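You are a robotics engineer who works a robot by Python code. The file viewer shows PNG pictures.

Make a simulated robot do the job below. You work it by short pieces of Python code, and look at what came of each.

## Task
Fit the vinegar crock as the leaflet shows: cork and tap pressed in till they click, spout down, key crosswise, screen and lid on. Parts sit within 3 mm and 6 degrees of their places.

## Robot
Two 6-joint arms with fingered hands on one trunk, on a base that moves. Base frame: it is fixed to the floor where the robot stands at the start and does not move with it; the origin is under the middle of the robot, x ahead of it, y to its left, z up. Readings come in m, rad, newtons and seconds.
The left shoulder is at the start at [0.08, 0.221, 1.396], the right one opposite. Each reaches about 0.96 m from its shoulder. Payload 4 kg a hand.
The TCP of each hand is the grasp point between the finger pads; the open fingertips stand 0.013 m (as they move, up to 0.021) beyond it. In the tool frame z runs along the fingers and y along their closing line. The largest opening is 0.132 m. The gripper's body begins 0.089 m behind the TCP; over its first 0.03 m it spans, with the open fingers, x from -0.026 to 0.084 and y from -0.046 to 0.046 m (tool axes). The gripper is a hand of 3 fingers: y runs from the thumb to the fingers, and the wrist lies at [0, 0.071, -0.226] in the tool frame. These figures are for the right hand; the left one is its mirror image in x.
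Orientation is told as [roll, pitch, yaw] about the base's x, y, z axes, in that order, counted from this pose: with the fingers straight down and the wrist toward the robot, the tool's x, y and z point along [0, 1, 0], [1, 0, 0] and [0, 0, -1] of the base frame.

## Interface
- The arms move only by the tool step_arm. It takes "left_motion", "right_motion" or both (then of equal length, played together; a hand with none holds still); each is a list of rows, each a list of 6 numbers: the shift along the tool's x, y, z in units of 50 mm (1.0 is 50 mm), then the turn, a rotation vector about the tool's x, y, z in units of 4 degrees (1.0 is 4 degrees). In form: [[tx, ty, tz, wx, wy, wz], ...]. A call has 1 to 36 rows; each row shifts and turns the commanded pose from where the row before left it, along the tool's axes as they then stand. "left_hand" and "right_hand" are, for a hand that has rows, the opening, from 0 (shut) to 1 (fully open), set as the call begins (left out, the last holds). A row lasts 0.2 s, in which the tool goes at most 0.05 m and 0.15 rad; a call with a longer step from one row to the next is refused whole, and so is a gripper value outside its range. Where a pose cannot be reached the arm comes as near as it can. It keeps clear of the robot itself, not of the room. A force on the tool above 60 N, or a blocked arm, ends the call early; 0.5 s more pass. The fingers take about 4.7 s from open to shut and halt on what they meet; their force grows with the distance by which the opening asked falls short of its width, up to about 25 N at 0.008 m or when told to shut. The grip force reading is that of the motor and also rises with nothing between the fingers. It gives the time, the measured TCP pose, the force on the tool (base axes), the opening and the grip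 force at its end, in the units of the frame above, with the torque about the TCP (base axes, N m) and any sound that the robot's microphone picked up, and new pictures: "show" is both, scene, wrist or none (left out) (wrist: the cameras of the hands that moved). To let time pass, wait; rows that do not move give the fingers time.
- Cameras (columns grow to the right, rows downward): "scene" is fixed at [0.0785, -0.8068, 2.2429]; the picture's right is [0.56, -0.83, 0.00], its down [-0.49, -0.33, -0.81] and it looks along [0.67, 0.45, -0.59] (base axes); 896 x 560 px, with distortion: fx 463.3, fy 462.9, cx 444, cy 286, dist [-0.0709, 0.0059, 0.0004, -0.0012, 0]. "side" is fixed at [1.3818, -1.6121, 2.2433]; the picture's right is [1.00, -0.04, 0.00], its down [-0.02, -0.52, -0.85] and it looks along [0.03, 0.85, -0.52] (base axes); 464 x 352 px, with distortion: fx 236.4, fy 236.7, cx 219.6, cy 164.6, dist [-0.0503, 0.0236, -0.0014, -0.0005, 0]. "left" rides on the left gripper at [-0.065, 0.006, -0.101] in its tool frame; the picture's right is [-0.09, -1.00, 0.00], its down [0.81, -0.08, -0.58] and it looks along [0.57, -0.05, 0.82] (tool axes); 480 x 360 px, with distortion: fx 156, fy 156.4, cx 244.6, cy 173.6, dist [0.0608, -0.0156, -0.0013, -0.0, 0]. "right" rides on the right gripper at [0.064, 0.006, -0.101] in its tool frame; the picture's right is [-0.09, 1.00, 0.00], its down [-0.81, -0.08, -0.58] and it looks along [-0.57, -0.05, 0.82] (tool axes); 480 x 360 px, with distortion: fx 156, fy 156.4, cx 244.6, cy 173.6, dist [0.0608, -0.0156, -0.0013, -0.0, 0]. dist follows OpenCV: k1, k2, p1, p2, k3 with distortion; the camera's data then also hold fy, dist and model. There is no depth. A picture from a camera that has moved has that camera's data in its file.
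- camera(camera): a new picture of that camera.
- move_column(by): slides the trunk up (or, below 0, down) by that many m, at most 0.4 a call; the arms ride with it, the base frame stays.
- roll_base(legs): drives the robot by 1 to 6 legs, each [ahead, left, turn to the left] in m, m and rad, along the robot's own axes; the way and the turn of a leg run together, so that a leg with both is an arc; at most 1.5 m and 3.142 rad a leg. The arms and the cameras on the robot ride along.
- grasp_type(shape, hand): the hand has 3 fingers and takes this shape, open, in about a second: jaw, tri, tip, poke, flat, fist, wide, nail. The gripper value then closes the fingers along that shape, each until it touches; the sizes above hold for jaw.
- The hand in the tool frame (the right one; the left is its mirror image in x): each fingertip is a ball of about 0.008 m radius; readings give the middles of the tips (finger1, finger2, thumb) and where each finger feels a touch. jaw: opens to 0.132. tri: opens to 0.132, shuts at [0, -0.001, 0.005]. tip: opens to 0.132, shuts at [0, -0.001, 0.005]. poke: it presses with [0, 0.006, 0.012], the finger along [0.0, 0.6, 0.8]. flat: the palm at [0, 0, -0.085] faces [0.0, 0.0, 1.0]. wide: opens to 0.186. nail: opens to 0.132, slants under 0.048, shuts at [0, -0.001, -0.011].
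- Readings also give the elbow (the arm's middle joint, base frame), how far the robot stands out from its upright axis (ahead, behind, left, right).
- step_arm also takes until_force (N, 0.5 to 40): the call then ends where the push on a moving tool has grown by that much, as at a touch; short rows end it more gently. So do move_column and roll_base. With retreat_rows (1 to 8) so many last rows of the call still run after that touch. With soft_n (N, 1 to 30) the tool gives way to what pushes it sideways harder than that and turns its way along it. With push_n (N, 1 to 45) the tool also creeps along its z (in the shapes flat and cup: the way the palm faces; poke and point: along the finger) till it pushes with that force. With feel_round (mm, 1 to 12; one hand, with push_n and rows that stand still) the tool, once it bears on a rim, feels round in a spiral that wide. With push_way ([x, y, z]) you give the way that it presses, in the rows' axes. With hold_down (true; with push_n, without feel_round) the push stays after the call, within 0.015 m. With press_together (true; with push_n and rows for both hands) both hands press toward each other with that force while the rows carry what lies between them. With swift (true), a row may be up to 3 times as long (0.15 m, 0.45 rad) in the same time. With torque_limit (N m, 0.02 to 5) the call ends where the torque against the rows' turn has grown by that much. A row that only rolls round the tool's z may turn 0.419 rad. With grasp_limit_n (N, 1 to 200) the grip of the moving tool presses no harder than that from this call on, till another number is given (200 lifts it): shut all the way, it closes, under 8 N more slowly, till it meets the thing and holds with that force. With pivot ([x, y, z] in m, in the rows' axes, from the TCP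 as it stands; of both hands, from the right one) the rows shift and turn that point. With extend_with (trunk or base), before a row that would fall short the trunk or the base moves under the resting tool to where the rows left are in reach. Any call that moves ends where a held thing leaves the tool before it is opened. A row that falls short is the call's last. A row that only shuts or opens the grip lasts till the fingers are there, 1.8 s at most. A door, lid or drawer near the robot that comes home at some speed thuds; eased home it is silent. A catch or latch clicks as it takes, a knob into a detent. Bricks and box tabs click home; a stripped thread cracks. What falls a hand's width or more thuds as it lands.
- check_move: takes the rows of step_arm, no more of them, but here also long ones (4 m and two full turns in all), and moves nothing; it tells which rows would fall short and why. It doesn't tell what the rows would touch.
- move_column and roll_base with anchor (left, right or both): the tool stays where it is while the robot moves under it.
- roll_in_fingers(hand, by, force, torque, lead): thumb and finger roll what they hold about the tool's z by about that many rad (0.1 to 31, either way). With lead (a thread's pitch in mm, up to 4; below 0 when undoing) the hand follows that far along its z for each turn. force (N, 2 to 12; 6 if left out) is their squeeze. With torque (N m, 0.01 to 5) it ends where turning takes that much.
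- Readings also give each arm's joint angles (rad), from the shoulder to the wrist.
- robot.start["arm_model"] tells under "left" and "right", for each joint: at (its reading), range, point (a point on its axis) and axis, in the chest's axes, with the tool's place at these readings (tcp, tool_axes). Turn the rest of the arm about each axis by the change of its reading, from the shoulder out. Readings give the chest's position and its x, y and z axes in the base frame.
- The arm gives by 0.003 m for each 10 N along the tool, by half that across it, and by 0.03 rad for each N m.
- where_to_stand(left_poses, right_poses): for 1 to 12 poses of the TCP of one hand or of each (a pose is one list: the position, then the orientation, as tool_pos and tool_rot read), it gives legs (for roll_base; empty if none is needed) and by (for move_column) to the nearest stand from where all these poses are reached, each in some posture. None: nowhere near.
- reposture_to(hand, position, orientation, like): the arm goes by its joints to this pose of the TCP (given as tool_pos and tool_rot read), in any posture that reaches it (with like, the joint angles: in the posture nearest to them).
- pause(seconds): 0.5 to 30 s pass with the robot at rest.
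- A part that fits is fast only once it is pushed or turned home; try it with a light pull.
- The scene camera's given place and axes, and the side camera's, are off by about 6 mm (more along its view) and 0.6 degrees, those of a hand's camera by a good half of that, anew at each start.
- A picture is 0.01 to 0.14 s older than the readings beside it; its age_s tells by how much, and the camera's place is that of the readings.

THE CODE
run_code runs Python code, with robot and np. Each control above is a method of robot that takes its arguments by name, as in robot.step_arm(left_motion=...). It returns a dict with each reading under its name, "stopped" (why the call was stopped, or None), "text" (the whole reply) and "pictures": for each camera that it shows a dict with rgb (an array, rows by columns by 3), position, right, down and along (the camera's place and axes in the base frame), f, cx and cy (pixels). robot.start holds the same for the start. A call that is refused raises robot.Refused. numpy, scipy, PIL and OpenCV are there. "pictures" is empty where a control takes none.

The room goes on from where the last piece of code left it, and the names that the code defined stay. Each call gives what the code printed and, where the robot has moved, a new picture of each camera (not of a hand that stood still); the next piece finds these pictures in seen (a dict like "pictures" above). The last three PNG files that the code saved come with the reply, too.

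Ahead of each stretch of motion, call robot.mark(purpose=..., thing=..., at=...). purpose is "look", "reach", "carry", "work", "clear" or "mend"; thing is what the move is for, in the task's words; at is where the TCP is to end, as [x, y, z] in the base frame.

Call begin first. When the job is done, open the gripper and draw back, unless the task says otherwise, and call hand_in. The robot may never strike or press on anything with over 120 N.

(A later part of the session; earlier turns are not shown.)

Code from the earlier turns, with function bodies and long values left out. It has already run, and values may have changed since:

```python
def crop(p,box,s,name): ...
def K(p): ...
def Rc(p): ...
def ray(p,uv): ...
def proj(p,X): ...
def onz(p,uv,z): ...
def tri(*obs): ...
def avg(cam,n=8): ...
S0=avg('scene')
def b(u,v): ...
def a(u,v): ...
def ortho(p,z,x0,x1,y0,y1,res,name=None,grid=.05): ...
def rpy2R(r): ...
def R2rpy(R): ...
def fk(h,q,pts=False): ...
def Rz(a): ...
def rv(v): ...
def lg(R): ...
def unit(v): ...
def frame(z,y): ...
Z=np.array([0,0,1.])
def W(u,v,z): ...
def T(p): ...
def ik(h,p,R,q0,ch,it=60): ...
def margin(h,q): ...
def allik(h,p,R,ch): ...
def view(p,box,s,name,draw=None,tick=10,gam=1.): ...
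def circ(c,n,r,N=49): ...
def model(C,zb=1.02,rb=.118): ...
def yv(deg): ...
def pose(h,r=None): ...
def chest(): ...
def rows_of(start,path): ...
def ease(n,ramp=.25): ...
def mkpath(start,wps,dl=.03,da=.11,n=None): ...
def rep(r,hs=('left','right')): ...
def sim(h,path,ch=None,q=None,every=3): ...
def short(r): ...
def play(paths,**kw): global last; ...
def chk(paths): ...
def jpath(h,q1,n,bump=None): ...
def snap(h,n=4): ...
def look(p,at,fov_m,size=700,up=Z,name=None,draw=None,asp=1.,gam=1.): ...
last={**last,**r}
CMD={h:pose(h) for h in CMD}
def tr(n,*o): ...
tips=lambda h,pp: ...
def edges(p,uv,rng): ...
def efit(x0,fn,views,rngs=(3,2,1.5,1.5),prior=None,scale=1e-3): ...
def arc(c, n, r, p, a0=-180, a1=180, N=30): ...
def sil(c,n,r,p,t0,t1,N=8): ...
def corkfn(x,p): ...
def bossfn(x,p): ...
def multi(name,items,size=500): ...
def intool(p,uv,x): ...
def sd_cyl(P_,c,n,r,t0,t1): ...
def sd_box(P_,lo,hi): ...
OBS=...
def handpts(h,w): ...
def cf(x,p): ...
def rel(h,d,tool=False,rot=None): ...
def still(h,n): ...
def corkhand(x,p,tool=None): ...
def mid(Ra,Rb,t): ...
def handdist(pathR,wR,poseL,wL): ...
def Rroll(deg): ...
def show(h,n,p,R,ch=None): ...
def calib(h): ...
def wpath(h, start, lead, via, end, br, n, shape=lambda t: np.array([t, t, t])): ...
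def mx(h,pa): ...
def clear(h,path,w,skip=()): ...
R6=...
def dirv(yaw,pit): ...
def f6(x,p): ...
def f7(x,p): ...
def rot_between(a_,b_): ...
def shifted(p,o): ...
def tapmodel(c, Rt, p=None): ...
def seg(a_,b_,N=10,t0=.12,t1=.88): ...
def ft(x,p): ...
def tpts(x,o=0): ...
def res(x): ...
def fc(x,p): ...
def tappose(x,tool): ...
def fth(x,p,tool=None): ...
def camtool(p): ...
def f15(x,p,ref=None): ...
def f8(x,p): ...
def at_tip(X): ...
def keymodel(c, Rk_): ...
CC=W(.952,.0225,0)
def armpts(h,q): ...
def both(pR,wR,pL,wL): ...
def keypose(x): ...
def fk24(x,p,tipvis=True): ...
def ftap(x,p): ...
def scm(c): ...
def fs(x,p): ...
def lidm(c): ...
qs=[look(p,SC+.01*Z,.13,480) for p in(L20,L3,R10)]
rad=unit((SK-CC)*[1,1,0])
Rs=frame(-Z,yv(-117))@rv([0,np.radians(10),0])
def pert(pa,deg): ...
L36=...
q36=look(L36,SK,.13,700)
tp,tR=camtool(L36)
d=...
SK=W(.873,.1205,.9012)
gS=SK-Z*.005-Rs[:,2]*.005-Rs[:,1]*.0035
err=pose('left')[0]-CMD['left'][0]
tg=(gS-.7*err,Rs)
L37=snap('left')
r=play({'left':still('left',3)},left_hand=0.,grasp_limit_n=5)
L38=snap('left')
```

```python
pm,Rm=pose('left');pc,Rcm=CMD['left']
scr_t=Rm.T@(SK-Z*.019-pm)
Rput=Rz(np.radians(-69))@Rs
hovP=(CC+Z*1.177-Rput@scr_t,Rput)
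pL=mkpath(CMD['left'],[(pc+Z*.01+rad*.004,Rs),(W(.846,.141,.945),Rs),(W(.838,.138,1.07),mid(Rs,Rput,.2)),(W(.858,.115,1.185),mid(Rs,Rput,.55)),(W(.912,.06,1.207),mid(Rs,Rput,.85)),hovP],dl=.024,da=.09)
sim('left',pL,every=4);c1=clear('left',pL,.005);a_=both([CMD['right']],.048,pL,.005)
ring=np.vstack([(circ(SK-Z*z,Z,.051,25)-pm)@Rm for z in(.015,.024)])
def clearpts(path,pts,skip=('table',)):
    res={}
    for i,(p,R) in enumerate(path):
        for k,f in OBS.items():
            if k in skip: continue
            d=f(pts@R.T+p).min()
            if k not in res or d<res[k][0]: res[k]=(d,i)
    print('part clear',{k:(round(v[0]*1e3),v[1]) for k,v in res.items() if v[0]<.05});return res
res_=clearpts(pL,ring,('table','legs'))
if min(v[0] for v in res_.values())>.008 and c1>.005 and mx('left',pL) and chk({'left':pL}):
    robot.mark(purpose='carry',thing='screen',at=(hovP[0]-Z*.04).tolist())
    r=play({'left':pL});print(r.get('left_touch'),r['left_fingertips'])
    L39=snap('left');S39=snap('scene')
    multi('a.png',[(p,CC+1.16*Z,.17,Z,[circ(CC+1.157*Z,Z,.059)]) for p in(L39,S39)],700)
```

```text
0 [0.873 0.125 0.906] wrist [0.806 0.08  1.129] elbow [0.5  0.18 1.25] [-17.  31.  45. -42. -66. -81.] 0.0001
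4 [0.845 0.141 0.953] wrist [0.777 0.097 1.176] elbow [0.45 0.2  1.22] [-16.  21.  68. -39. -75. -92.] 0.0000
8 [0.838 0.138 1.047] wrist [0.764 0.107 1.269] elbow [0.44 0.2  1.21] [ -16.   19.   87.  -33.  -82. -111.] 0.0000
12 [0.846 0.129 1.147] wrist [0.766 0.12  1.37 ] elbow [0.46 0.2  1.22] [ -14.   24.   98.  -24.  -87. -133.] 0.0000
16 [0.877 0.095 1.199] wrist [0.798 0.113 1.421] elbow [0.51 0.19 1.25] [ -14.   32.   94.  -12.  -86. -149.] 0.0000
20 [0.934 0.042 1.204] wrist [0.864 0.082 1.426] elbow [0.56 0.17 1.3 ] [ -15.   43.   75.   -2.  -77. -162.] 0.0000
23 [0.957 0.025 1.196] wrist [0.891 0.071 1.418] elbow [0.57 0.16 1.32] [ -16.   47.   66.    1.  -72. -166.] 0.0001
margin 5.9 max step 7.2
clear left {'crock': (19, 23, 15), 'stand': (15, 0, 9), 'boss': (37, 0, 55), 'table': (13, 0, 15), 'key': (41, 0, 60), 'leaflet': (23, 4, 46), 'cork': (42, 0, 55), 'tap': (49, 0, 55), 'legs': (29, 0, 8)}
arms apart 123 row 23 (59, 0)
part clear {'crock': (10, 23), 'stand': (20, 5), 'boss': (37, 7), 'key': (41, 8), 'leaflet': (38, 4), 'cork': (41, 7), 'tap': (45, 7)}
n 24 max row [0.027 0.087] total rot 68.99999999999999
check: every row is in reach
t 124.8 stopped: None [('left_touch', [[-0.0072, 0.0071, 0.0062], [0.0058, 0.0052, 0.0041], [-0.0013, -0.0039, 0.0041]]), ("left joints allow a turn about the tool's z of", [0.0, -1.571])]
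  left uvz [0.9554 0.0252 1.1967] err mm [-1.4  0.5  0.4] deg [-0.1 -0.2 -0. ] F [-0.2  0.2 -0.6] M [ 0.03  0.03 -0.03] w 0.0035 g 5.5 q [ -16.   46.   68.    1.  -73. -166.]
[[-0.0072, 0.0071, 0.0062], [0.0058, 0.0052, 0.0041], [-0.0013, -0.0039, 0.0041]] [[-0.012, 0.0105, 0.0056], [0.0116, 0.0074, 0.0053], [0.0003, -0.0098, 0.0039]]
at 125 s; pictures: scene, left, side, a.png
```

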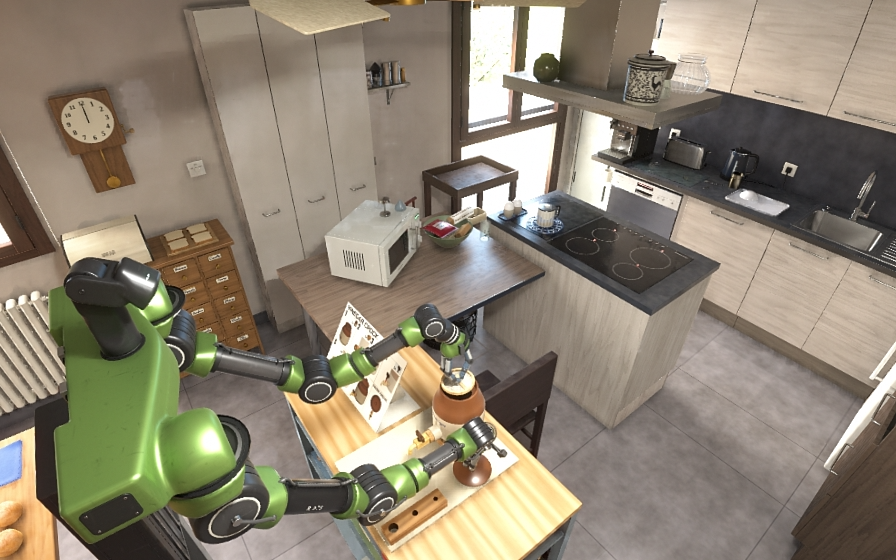

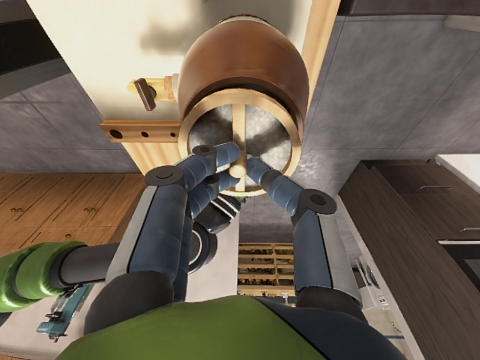

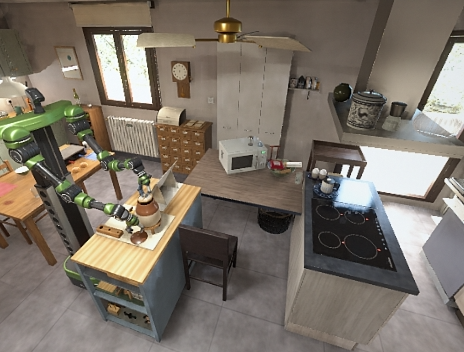

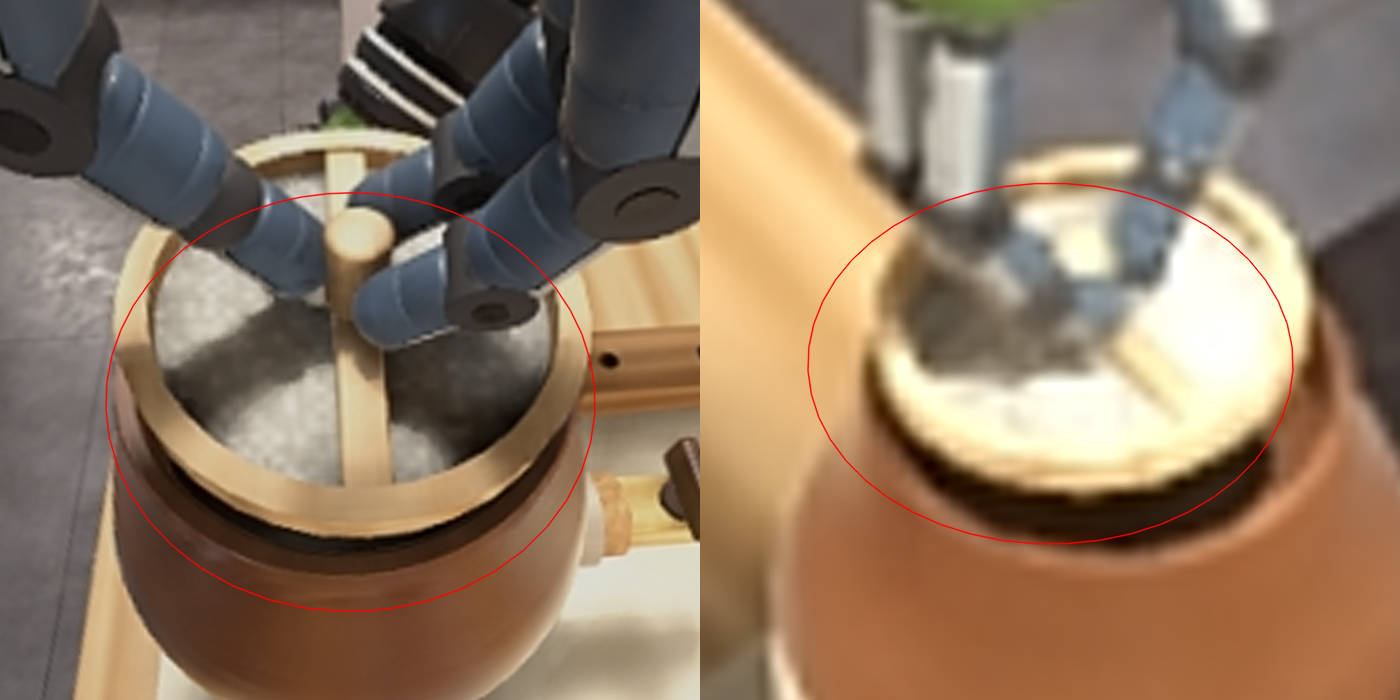

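```python
def frim(x,p):
    c=W(*x[:3])
    if p is R6: return [arc(c,Z,x[3],p,-70,70,20)]+sil(c,Z,x[3],p,-.018,-.004)
    return [arc(c,Z,x[3],p,-60,0,20),sil(c,Z,x[3],p,-.018,-.004)[0]]
xr=efit([.952,.0213,1.152,.0585],frim,[R6],prior=lambda x:(x-[.952,.0213,1.152,.0585])/[.001,.002,.01,.01])
dS=unit(CC+1.16*Z-S39['position']);eS1=unit(np.cross(dS,Z));eS2=np.cross(eS1,dS)
oS=.0135*eS1-.005*eS2
ro,ri=.058,.052
multi('a.png',[(shifted(S0,oS),CC+1.15*Z,.15,Z,[circ(CC+1.152*Z,Z,ro),circ(CC+1.152*Z,Z,ri),circ(CC+1.115*Z,Z,ri),circ(CC+1.115*Z,Z,.041)]),(R6,CC+1.13*Z,.15,Z,frim(xr,R6))],650)
q39=look(L39,CC+1.15*Z,.17,1000,name='b.png',gam=.7)
def fring(x,p,tool=None):
    tp,tR=tool or camtool(p);c=tp+tR@x[:3];n=tR@unit([x[3],x[4],-1])
    return [arc(c,n,x[5],p,-105,100,40),arc(c,n,x[6],p,85,120,8),arc(c,n,x[6],p,-120,-85,8),arc(c,n,x[6],p,165,200,8),arc(c-x[7]*n,n,x[6],p,-65,65,24)]
n0=Rm.T@Z;x0=np.r_[Rm.T@(SK-.017*Z-pm),-n0[:2]/n0[2],.0425,.0505,.008]
sgr=np.array([.003,.003,.002,.005,.005,.002,.002,.002])
x38=efit(x0,fring,[L38],prior=lambda x:(x-x0)/sgr)
sgr2=np.array([.003,.003,.003,.1,.1,.0001,.0001,.0001])
x39=efit(x38,fring,[L39],prior=lambda x:(x-x38)/sgr2)
multi('c.png',[(L38,SK-.015*Z,.13,Z,fring(x38,L38)),(L39,CC+1.18*Z,.13,Z,fring(x39,L39))],600)
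tp,tR=camtool(L39);print('ring top centre',T(tp+tR@x39[:3]),'normal',T(tR@unit([x39[3],x39[4],-1])))
```

```text
fit [0.952  0.0212 1.1518 0.0591] sd [0.0004 0.0002 0.0004 0.0002] med res 0.16
fit [0.0008 0.005  0.0155 0.177  0.0012 0.0438 0.0505 0.0082] sd [0.001  0.0001 0.0019 0.0023 0.0019 0.0007 0.0008 0.0006] med res 0.17
fit [0.0015 0.0054 0.0156 0.1181 0.0358 0.0438 0.0505 0.0082] sd [0.0001 0.0001 0.0002 0.0057 0.0056 0.     0.     0.    ] med res 0.17
ring top centre [0.9508 0.0213 1.1816] normal [-0.0332  0.0622  0.9975]
at 125 s; pictures: a.png, b.png, c.png
```

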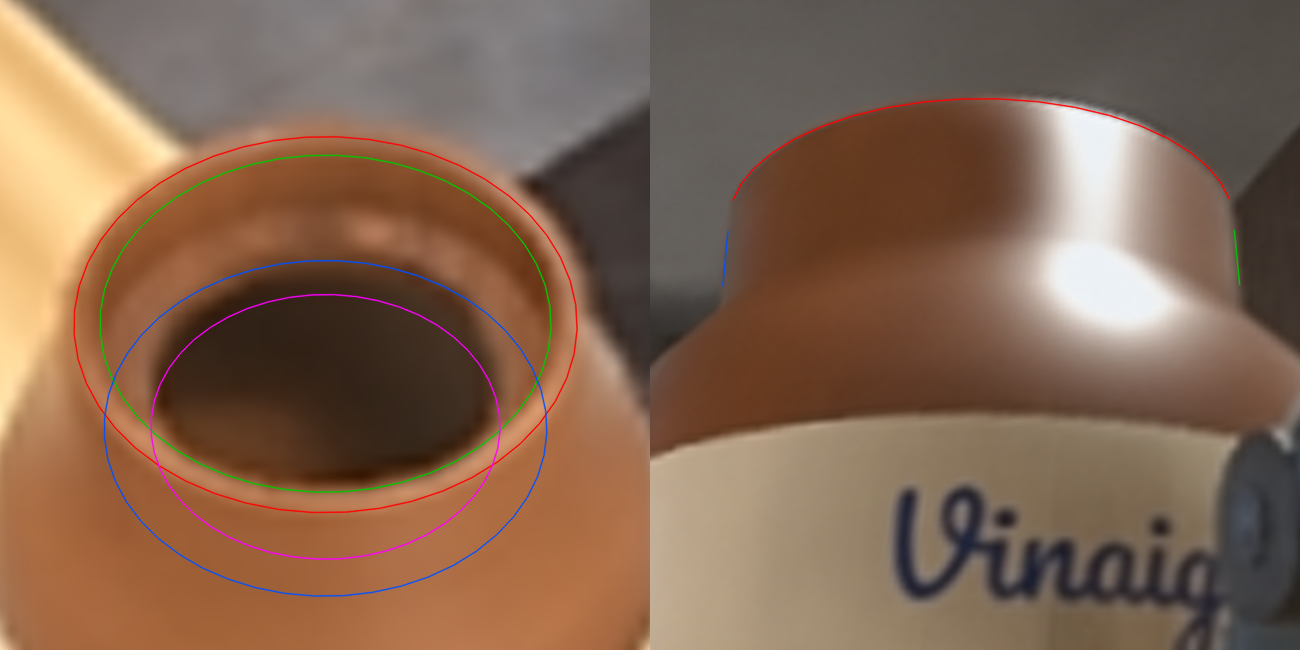

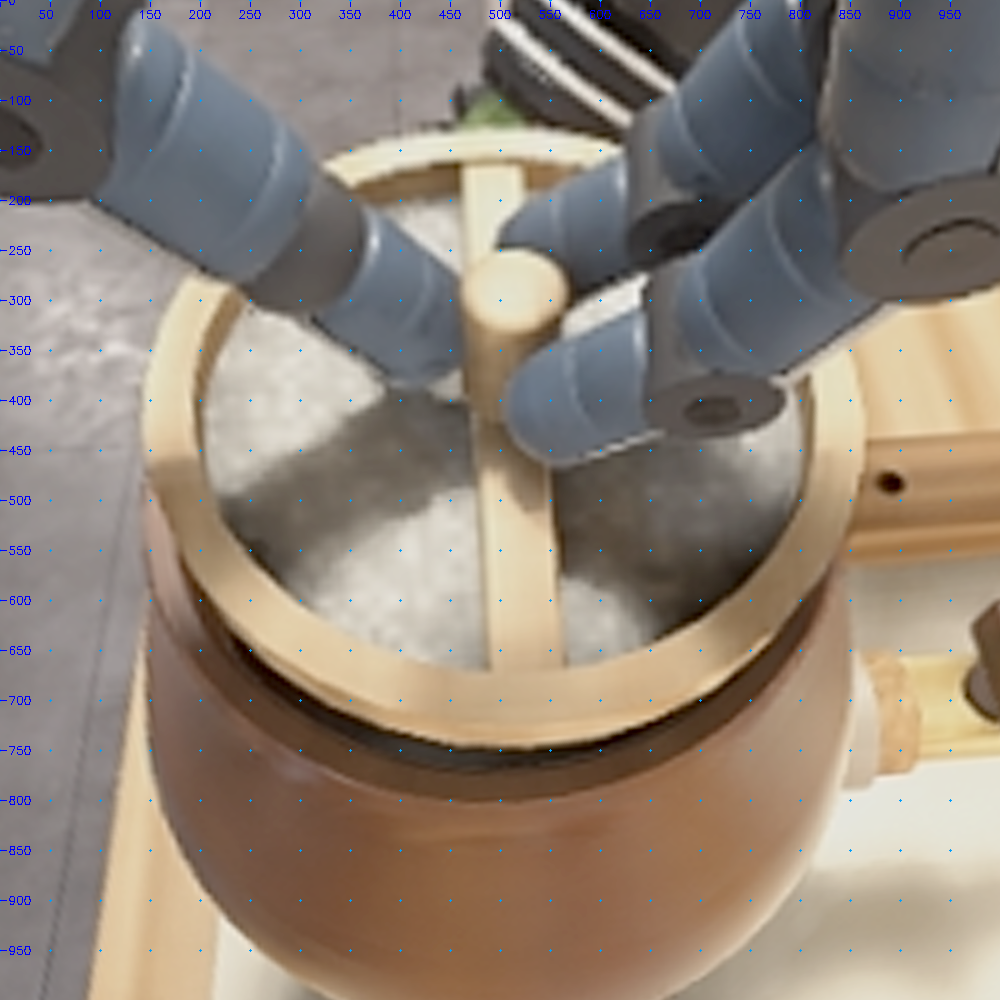

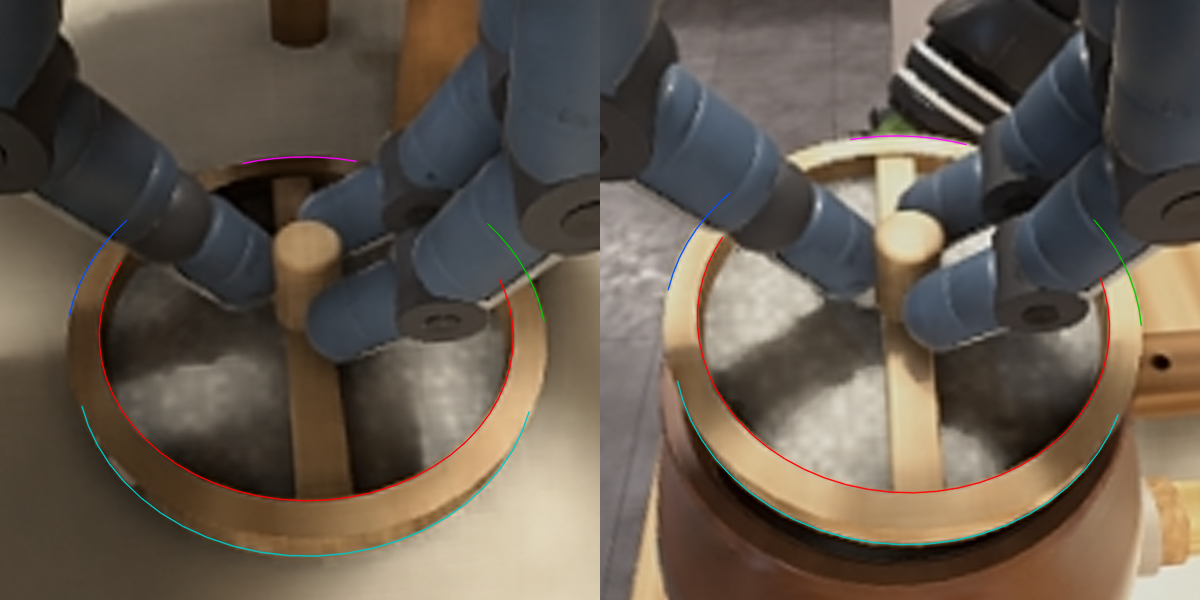

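```python
def fmouth(x,p):
    c=W(*x[:3])
    if p is S0: c=c+x[4]*eS1+x[5]*eS2;return [arc(c,Z,x[3],p,-100,100,40),arc(c,Z,x[3],p,110,250,20)]
    if 'h' not in p:
        o=x[4]*eS1+x[5]*eS2;return [arc(rc+o,rn,.0505,p,70,140,10),arc(rc+o,rn,.0505,p,-110,-75,6),arc(rc+o,rn,.0505,p,175,200,6),arc(rc+o-.008*rn,rn,.0505,p,-60,60,20)]
    return [arc(c,Z,x[3],p,-62,62,40),arc(c,Z,.0591,p,-80,-58,8),arc(c,Z,.0591,p,58,70,5)]
tp,tR=camtool(L39);rc=tp+tR@x39[:3];rn=tR@unit([x39[3],x39[4],-1])
x0=np.array([.952,.0213,1.153,.0535,.0135,-.005]);sgm=np.array([.005,.005,.002,.001,.005,.005])
xm=efit(x0,fmouth,[L39,S0],prior=lambda x:(x-x0)/sgm)
xm=efit(xm,fmouth,[L39,S0,S39],rngs=(1.5,1.2),prior=lambda x:(x-x0)/sgm)
multi('a.png',[(p,CC+1.16*Z,.16,Z,fmouth(xm,p)) for p in(L39,S0,S39)],480)
print('ring - mouth',T(rc)-xm[:3])
```

```text
fit [ 0.9532  0.0216  1.1625  0.0543  0.0113 -0.0096] sd [0.0001 0.0005 0.0009 0.0003 0.0007 0.0011] med res 0.21
fit [ 0.9533  0.0221  1.1635  0.054   0.0116 -0.0107] sd [0.0001 0.0003 0.0006 0.0002 0.0004 0.0005] med res 0.14
ring - mouth [-0.0024 -0.0008  0.0181]
at 125 s; pictures: a.png
```

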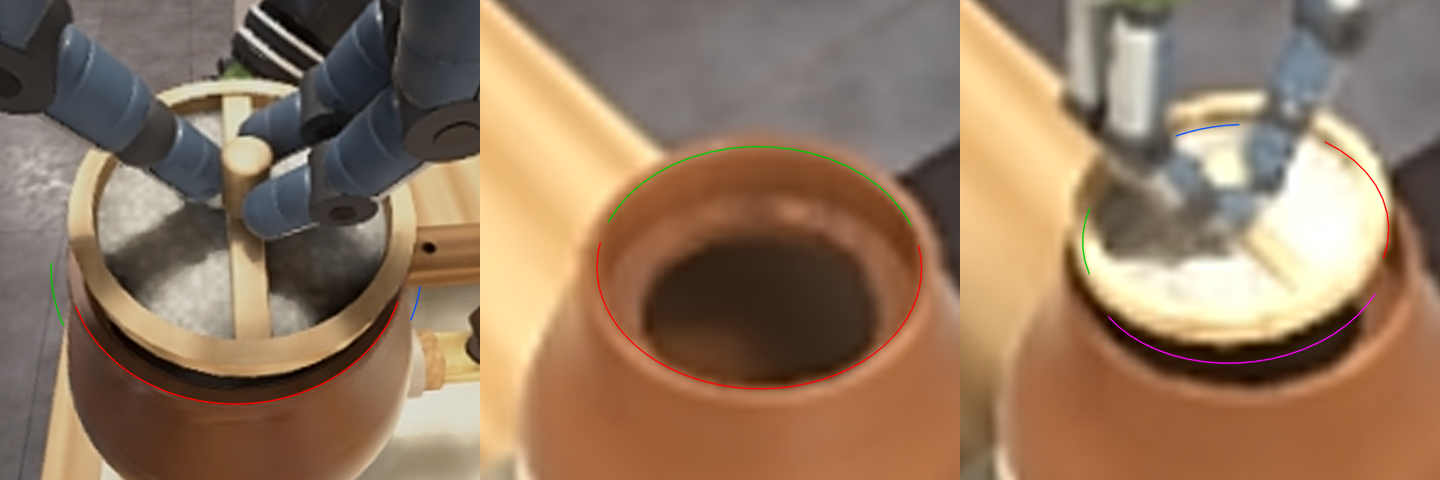

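```python
def fmouth(x,p):
    c=W(*x[:3])
    if p is S0: c=c+x[4]*eS1+x[5]*eS2;return [arc(c,Z,.054,p,-100,100,40),arc(c,Z,.054,p,110,250,20)]
    if 'h' not in p:
        o=x[4]*eS1+x[5]*eS2+x[6]*eS1+x[7]*eS2;return [arc(rc+o,rn,.0505,p,70,140,10),arc(rc+o,rn,.0505,p,-110,-75,6),arc(rc+o,rn,.0505,p,175,200,6),arc(rc+o-.008*rn,rn,.0505,p,-60,60,20)]
    return [arc(c,Z,x[3],p,-50,50,40),arc(c,Z,.0591,p,-85,-65,8),arc(c,Z,.0591,p,62,72,5)]
x0=np.array([.953,.0205,1.152,.0545,.0115,-.003,0,0]);sgm=np.array([.005,.005,.00002,.001,.005,.005,.005,.005])
xm=efit(x0,fmouth,[L39,S0,S39],rngs=(2,1.5,1.2),prior=lambda x:np.tile((x-x0)/sgm/10,100))
multi('a.png',[(p,CC+1.16*Z,.16,Z,fmouth(xm,p)) for p in(L39,S0,S39)],480)
print('ring - mouth',T(rc)-xm[:3],T(eS1),T(eS2))
```

```text
fit [ 0.9532  0.0185  1.152   0.055   0.0098 -0.0011 -0.0001 -0.0029] sd [0.0002 0.0004 0.     0.0004 0.0005 0.0004 0.0007 0.0005] med res 0.04
ring - mouth [-0.0024  0.0028  0.0296] [ 0.7772 -0.6292  0.    ] [0.4671 0.5769 0.6701]
at 125 s; pictures: a.png
```

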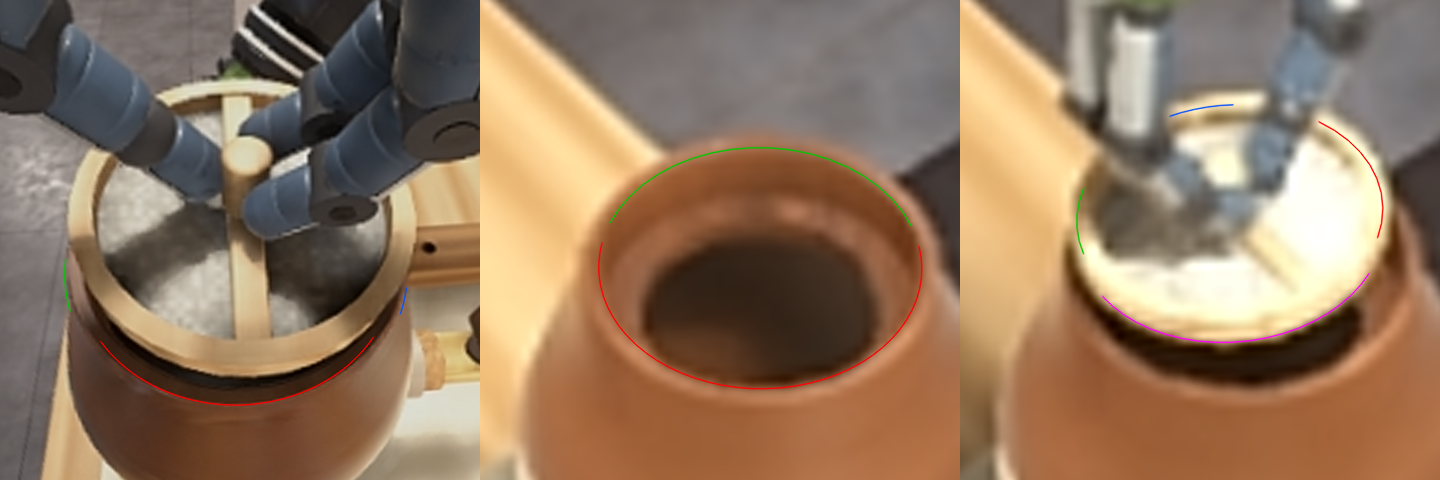

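```python
pm,Rm=pose('left');pc,Rcm=CMD['left'];dR=rot_between(rn,Z);rc_=pm+Rm@x39[:3]
def at_ring(d): return (rc_+d+dR@(pm-rc_)+(pc-pm),dR@Rcm)
sh=W(.002,-.0018,0)
pL=mkpath(CMD['left'],[at_ring(sh-Z*.013)],n=3)+[at_ring(sh-Z*s) for s in(.017,.021,.025,.028)]
sim('left',pL,every=9)
if chk({'left':pL}):
    r=play({'left':pL},until_force=2);print(r.get('left_touch'))
    L40=snap('left');S40=snap('scene')
    x40=efit(x39,fring,[L40],prior=lambda x:(x-x39)/sgr2)
    tp,tR=camtool(L40);rc=tp+tR@x40[:3];rn=tR@unit([x40[3],x40[4],-1]);print(T(rc),T(rn))
    multi('a.png',[(p,CC+1.15*Z,.16,Z,[]) for p in(L40,S40)],700)
```

```text
0 [0.958 0.024 1.192] wrist [0.894 0.066 1.416] elbow [0.58 0.16 1.32] [ -16.   47.   65.    0.  -72. -166.] 0.0000
6 [0.959 0.022 1.168] wrist [0.901 0.054 1.395] elbow [0.58 0.16 1.33] [ -17.   48.   59.   -2.  -69. -166.] 0.0000
margin 5.9 max step 3.7
check: every row is in reach
t 126.7 stopped: stopped in row 7 (left hand): the force on the tool changed by as much as was asked; the commanded pose now lies on the row's line, as far along as the tool got [('left_touch', [[-0.0088, 0.0073, 0.0081], [0.0059, 0.0054, 0.0048], [-0.0006, -0.0041, 0.0039]]), ("left joints allow a turn about the tool's z of", [0.0, -1.222]), ('stopped in row 7 (left hand)', "the force on the tool changed by as much as was asked; the commanded pose now lies on the row's line, as far along as the tool got")]
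  left uvz [0.9559 0.0231 1.1782] err mm [-3.5  1.1  9.9] deg [-0.   0.  -0.1] F [ 0.3 -1.6  0.8] M [-0.    0.01  0.04] w 0.004 g 5.1 q [ -17.   48.   62.   -2.  -72. -166.]
[[-0.0088, 0.0073, 0.0081], [0.0059, 0.0054, 0.0048], [-0.0006, -0.0041, 0.0039]]
fit [ 0.0011  0.0051  0.0152  0.1278 -0.0332  0.0438  0.0505  0.0082] sd [0.0001 0.0001 0.0002 0.0061 0.0059 0.     0.     0.    ] med res 0.12
[0.9501 0.0201 1.1619] [ 0.0714 -0.0178  0.9973]
at 127 s; pictures: scene, left, side, a.png
```

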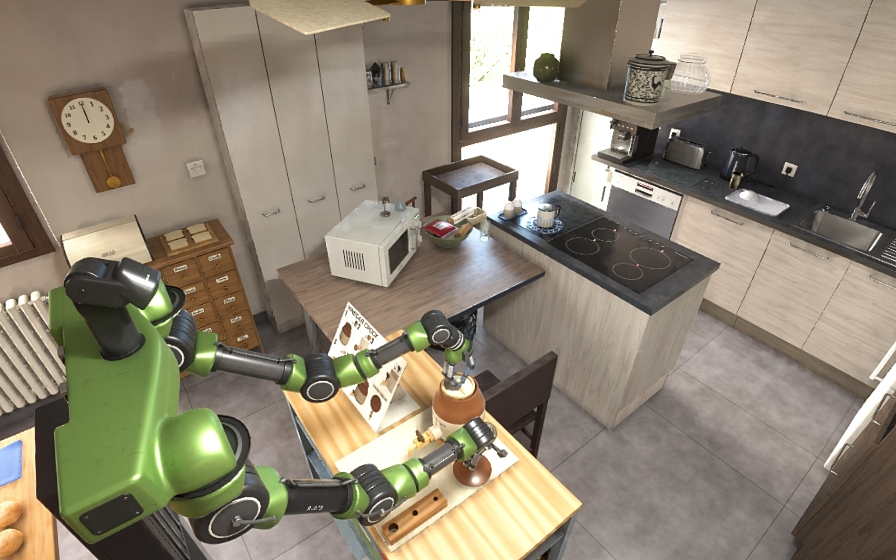

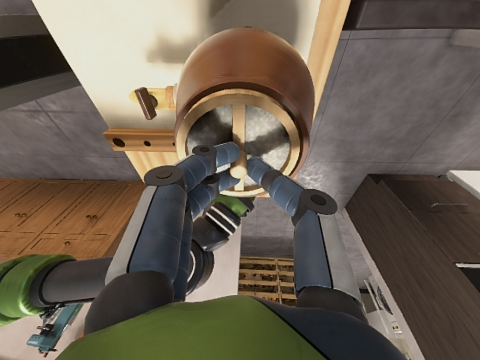

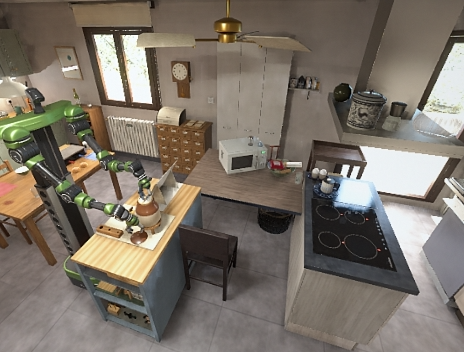

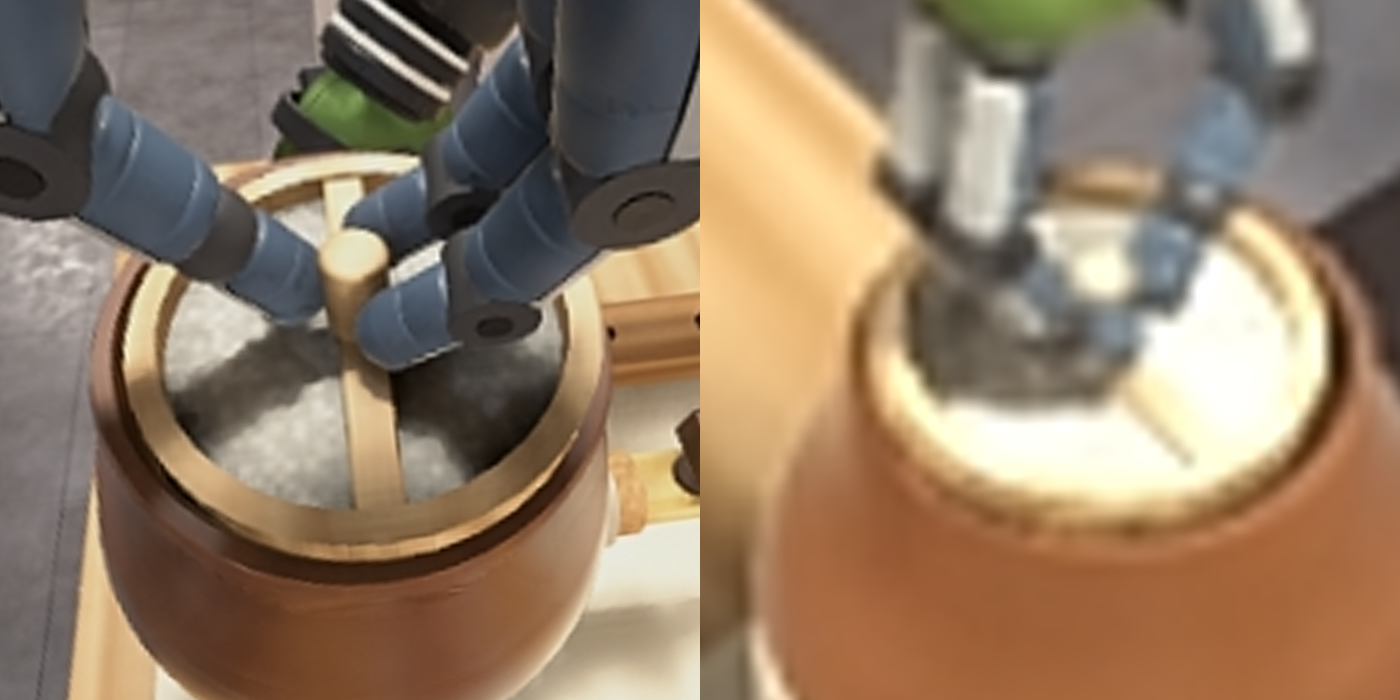

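```python
def fm2(x,p):
    c=W(*x[:3]);return [arc(c,Z,x[3],p,-55,55,40),arc(c,Z,.0591,p,-105,-70,10),arc(c,Z,.0591,p,68,85,6)]
x0=np.array([.953,.0195,1.153,.0535]);xm2=efit(x0,fm2,[L40],rngs=(2,1.5,1.2),prior=lambda x:np.tile((x-x0)/[.005,.005,.003,.001]/10,100))
multi('a.png',[(L40,CC+1.155*Z,.15,Z,fm2(xm2,L40)+[circ(W(*xm2[:3]),Z,.0591)[18:32]])],800)
print('ring - mouth',T(rc)-xm2[:3])
```

```text
fit [0.9538 0.0204 1.1526 0.0534] sd [0.0002 0.0004 0.0005 0.0003] med res 0.02
ring - mouth [-0.0037 -0.0003  0.0093]
at 127 s; pictures: a.png
```

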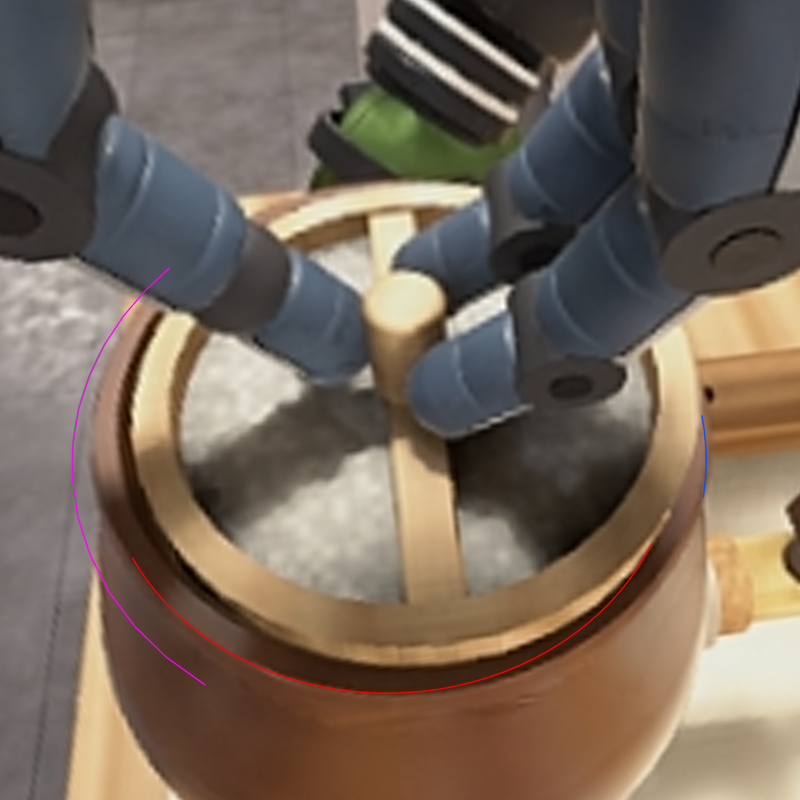

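```python
pm,Rm=pose('left');pc,Rcm=CMD['left'];dR=rv(.75*lg(rot_between(rn,Z)));rc_=pm+Rm@x40[:3]
sh=W(.003,0,0)
pL=[at_ring(sh*.6+Z*.0005),at_ring(sh),at_ring(sh-Z*.001)]+[at_ring(sh-Z*s) for s in(.003,.006,.009,.012,.015,.0175,.0195,.021,.0225,.024,.0255,.027)]
sim('left',pL,every=19)
if chk({'left':pL}):
    r=play({'left':pL},until_force=2);print(r.get('left_touch'),'moved',T(pose('left')[0]-pm))
    L41=snap('left');S41=snap('scene')
    x41=efit(x40,fring,[L41],prior=lambda x:(x-x40)/sgr2)
    tp,tR=camtool(L41);rc=tp+tR@x41[:3];rn=tR@unit([x41[3],x41[4],-1]);print(T(rc),T(rn))
    multi('a.png',[(p,CC+1.145*Z,.16,Z,[]) for p in(L41,S41)],700)
```

```text
0 [0.957 0.023 1.179] wrist [0.886 0.059 1.402] elbow [0.57 0.16 1.32] [ -17.   46.   65.   -2.  -70. -166.] 0.0000
14 [0.958 0.023 1.151] wrist [0.887 0.059 1.374] elbow [0.56 0.16 1.31] [ -17.   45.   62.   -2.  -66. -166.] 0.0000
margin 5.9 max step 2.9
check: every row is in reach
t 127.8 stopped: stopped in row 3 (left hand): the force on the tool changed by as much as was asked; the commanded pose now lies on the row's line, as far along as the tool got [('left_touch', [[-0.0125, 0.0087, 0.0093], [0.0063, 0.0047, 0.0045], [-0.002, -0.0039, 0.0034]]), ("left joints allow a turn about the tool's z of", [0.0, -1.396]), ('stopped in row 3 (left hand)', "the force on the tool changed by as much as was asked; the commanded pose now lies on the row's line, as far along as the tool got")]
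  left uvz [0.9575 0.0215 1.178 ] err mm [-0.6 -1.8 26.5] deg [ 0.5 -0.1  0.1] F [-0.5 -2.4  1. ] M [-0.    0.07  0.04] w 0.0039 g 4.9 q [ -17.   45.   66.   -3.  -70. -166.]
[[-0.0125, 0.0087, 0.0093], [0.0063, 0.0047, 0.0045], [-0.002, -0.0039, 0.0034]] moved [ 0.0016 -0.0016 -0.0002]
fit [ 0.0013  0.0055  0.0151  0.1292 -0.0591  0.0438  0.0505  0.0082] sd [0.0001 0.0001 0.0002 0.0053 0.0063 0.     0.     0.    ] med res 0.16
[0.9505 0.0207 1.1635] [ 0.042  -0.0169  0.999 ]
at 128 s; pictures: scene, left, side, a.png
```

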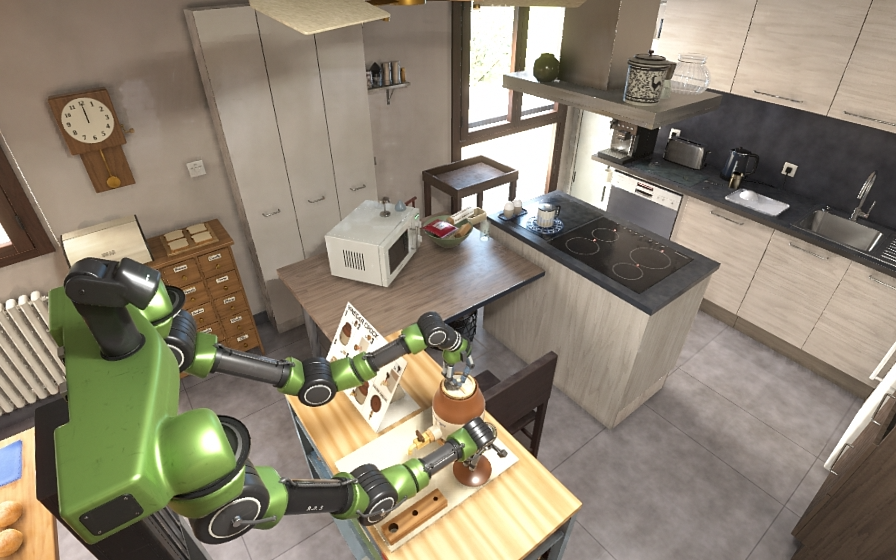

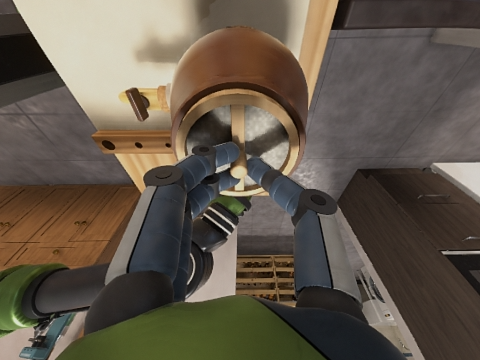

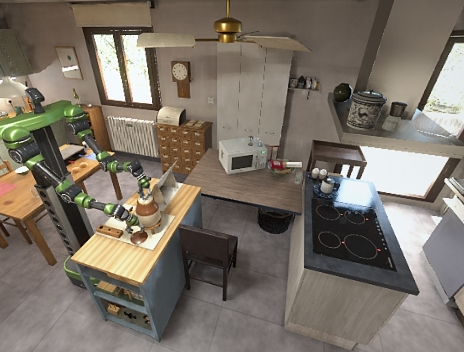

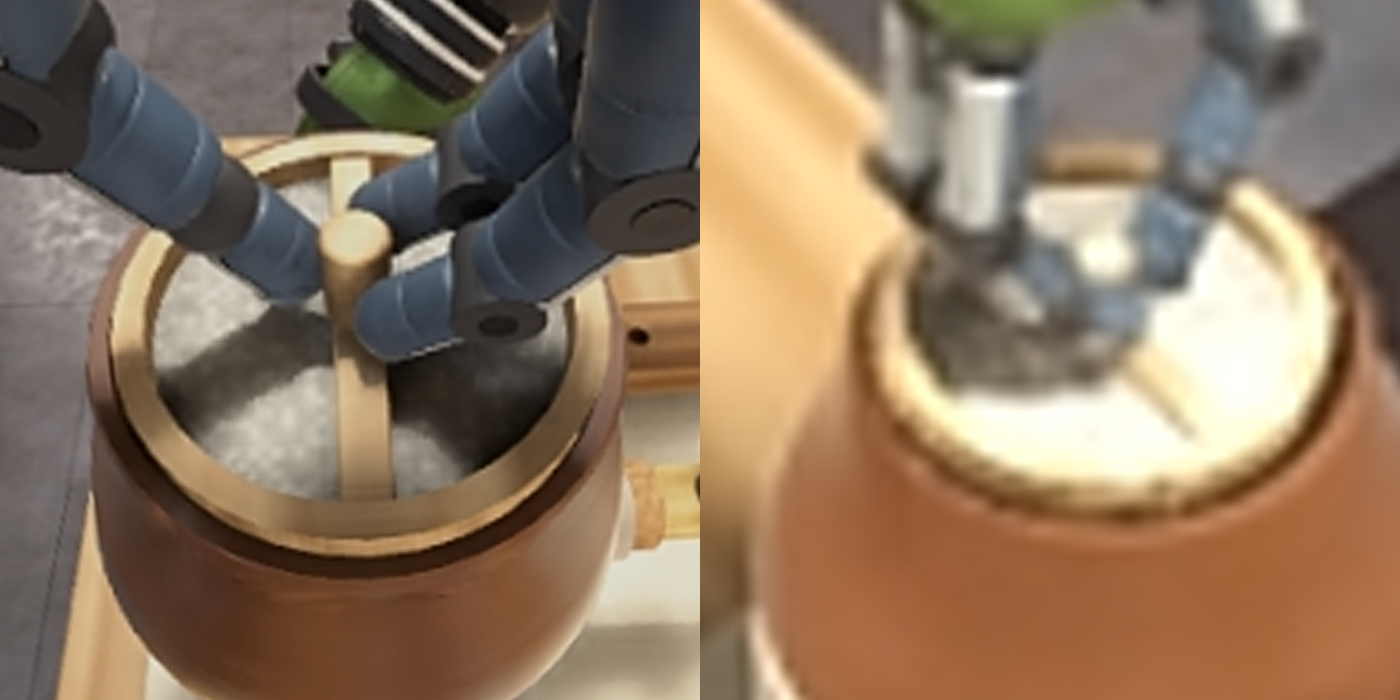

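```python
def fm3(x,p):
    c=W(*x[:3]);return [arc(c,Z,x[3],p,-100,105,70)]
x0=np.array([.951,.0165,1.154,.0575]);xm3=efit(x0,fm3,[L41],rngs=(3,2,1.5,1.2),prior=lambda x:np.tile((x-x0)/[.01,.01,.002,.002]/10,100))
multi('a.png',[(L41,CC+1.155*Z,.15,Z,fm3(xm3,L41)+[circ(W(*xm3[:3]),Z,.053)])],800)
print('ring - mouth',T(rc)-xm3[:3])
```

```text
fit [0.9507 0.0168 1.1543 0.058 ] sd [0.0001 0.0005 0.0007 0.0004] med res 0.01
ring - mouth [-0.0001  0.0039  0.0093]
at 128 s; pictures: a.png
```

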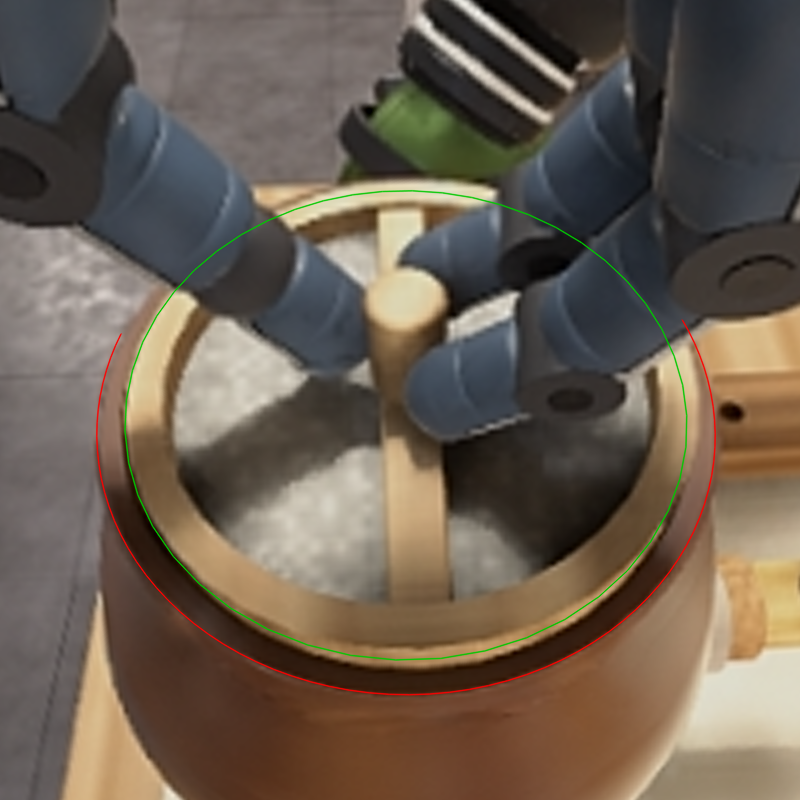

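```python
pm,Rm=pose('left');pc,Rcm=CMD['left'];dR=rv(.6*lg(rot_between(rn,Z)));rc_=pm+Rm@x41[:3]
sh=W(.0005,-.004,0)
robot.mark(purpose='carry',thing='screen',at=(pm+sh-Z*.023).tolist())
p2=[at_ring(sh-Z*s) for s in(.001,.003,.006,.009,.012,.015,.0175,.0195,.021,.0225,.024,.0255,.027)]
r=play({'left':[at_ring(sh*.4+Z*.001),at_ring(sh+Z*.0008)]});print('moved',T(pose('left')[0]-pm))
r=play({'left':p2},until_force=2);print(r.get('left_touch'),'moved',T(pose('left')[0]-pm))
L42=snap('left');S42=snap('scene')
x42=efit(x41,fring,[L42],prior=lambda x:(x-x41)/sgr2)
tp,tR=camtool(L42);rc=tp+tR@x42[:3];rn=tR@unit([x42[3],x42[4],-1]);print(T(rc),T(rn))
multi('a.png',[(p,CC+1.145*Z,.16,Z,[]) for p in(L42,S42)],700)
```

```text
t 128.6 stopped: None [('left_touch', [[-0.0072, 0.0067, 0.0052], [0.0057, 0.0059, 0.0041], [-0.0008, -0.0025, 0.0038]]), ("left joints allow a turn about the tool's z of", [0.0, -1.396])]
  left uvz [0.9586 0.02   1.1794] err mm [1.  2.3 0.5] deg [-0.3 -0.4 -0.1] F [-0.7 -0.2 -0.6] M [ 0.01 -0.02  0.03] w 0.0037 g 4.2 q [ -17.   44.   67.   -3.  -68. -166.]
moved [ 0.0012 -0.0015  0.0014]
t 130.3 stopped: stopped in row 6 (left hand): the force on the tool changed by as much as was asked; the commanded pose now lies on the row's line, as far along as the tool got [('left_touch', [[-0.0072, 0.0073, 0.0052], [0.006, 0.0074, 0.0039], [-0.0004, -0.0037, 0.0051]]), ("left joints allow a turn about the tool's z of", [0.0, -1.396]), ('stopped in row 6 (left hand)', "the force on the tool changed by as much as was asked; the commanded pose now lies on the row's line, as far along as the tool got")]
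  left uvz [0.9595 0.0199 1.1697] err mm [ 1.9  2.2 18.6] deg [-0.3 -0.4 -0.1] F [-0.1  0.8  0.2] M [0.02 0.01 0.02] w 0.0038 g 4.9 q [ -17.   44.   67.   -3.  -67. -166.]
[[-0.0072, 0.0073, 0.0052], [0.006, 0.0074, 0.0039], [-0.0004, -0.0037, 0.0051]] moved [ 0.002  -0.0016 -0.0083]
fit [0.001  0.0059 0.0134 0.1644 0.0346 0.0438 0.0505 0.0082] sd [0.0002 0.0002 0.0004 0.0086 0.0081 0.     0.     0.    ] med res 0.18
[0.9535 0.0182 1.1572] [-0.0852 -0.026   0.996 ]
at 130 s; pictures: scene, left, side, a.png
```

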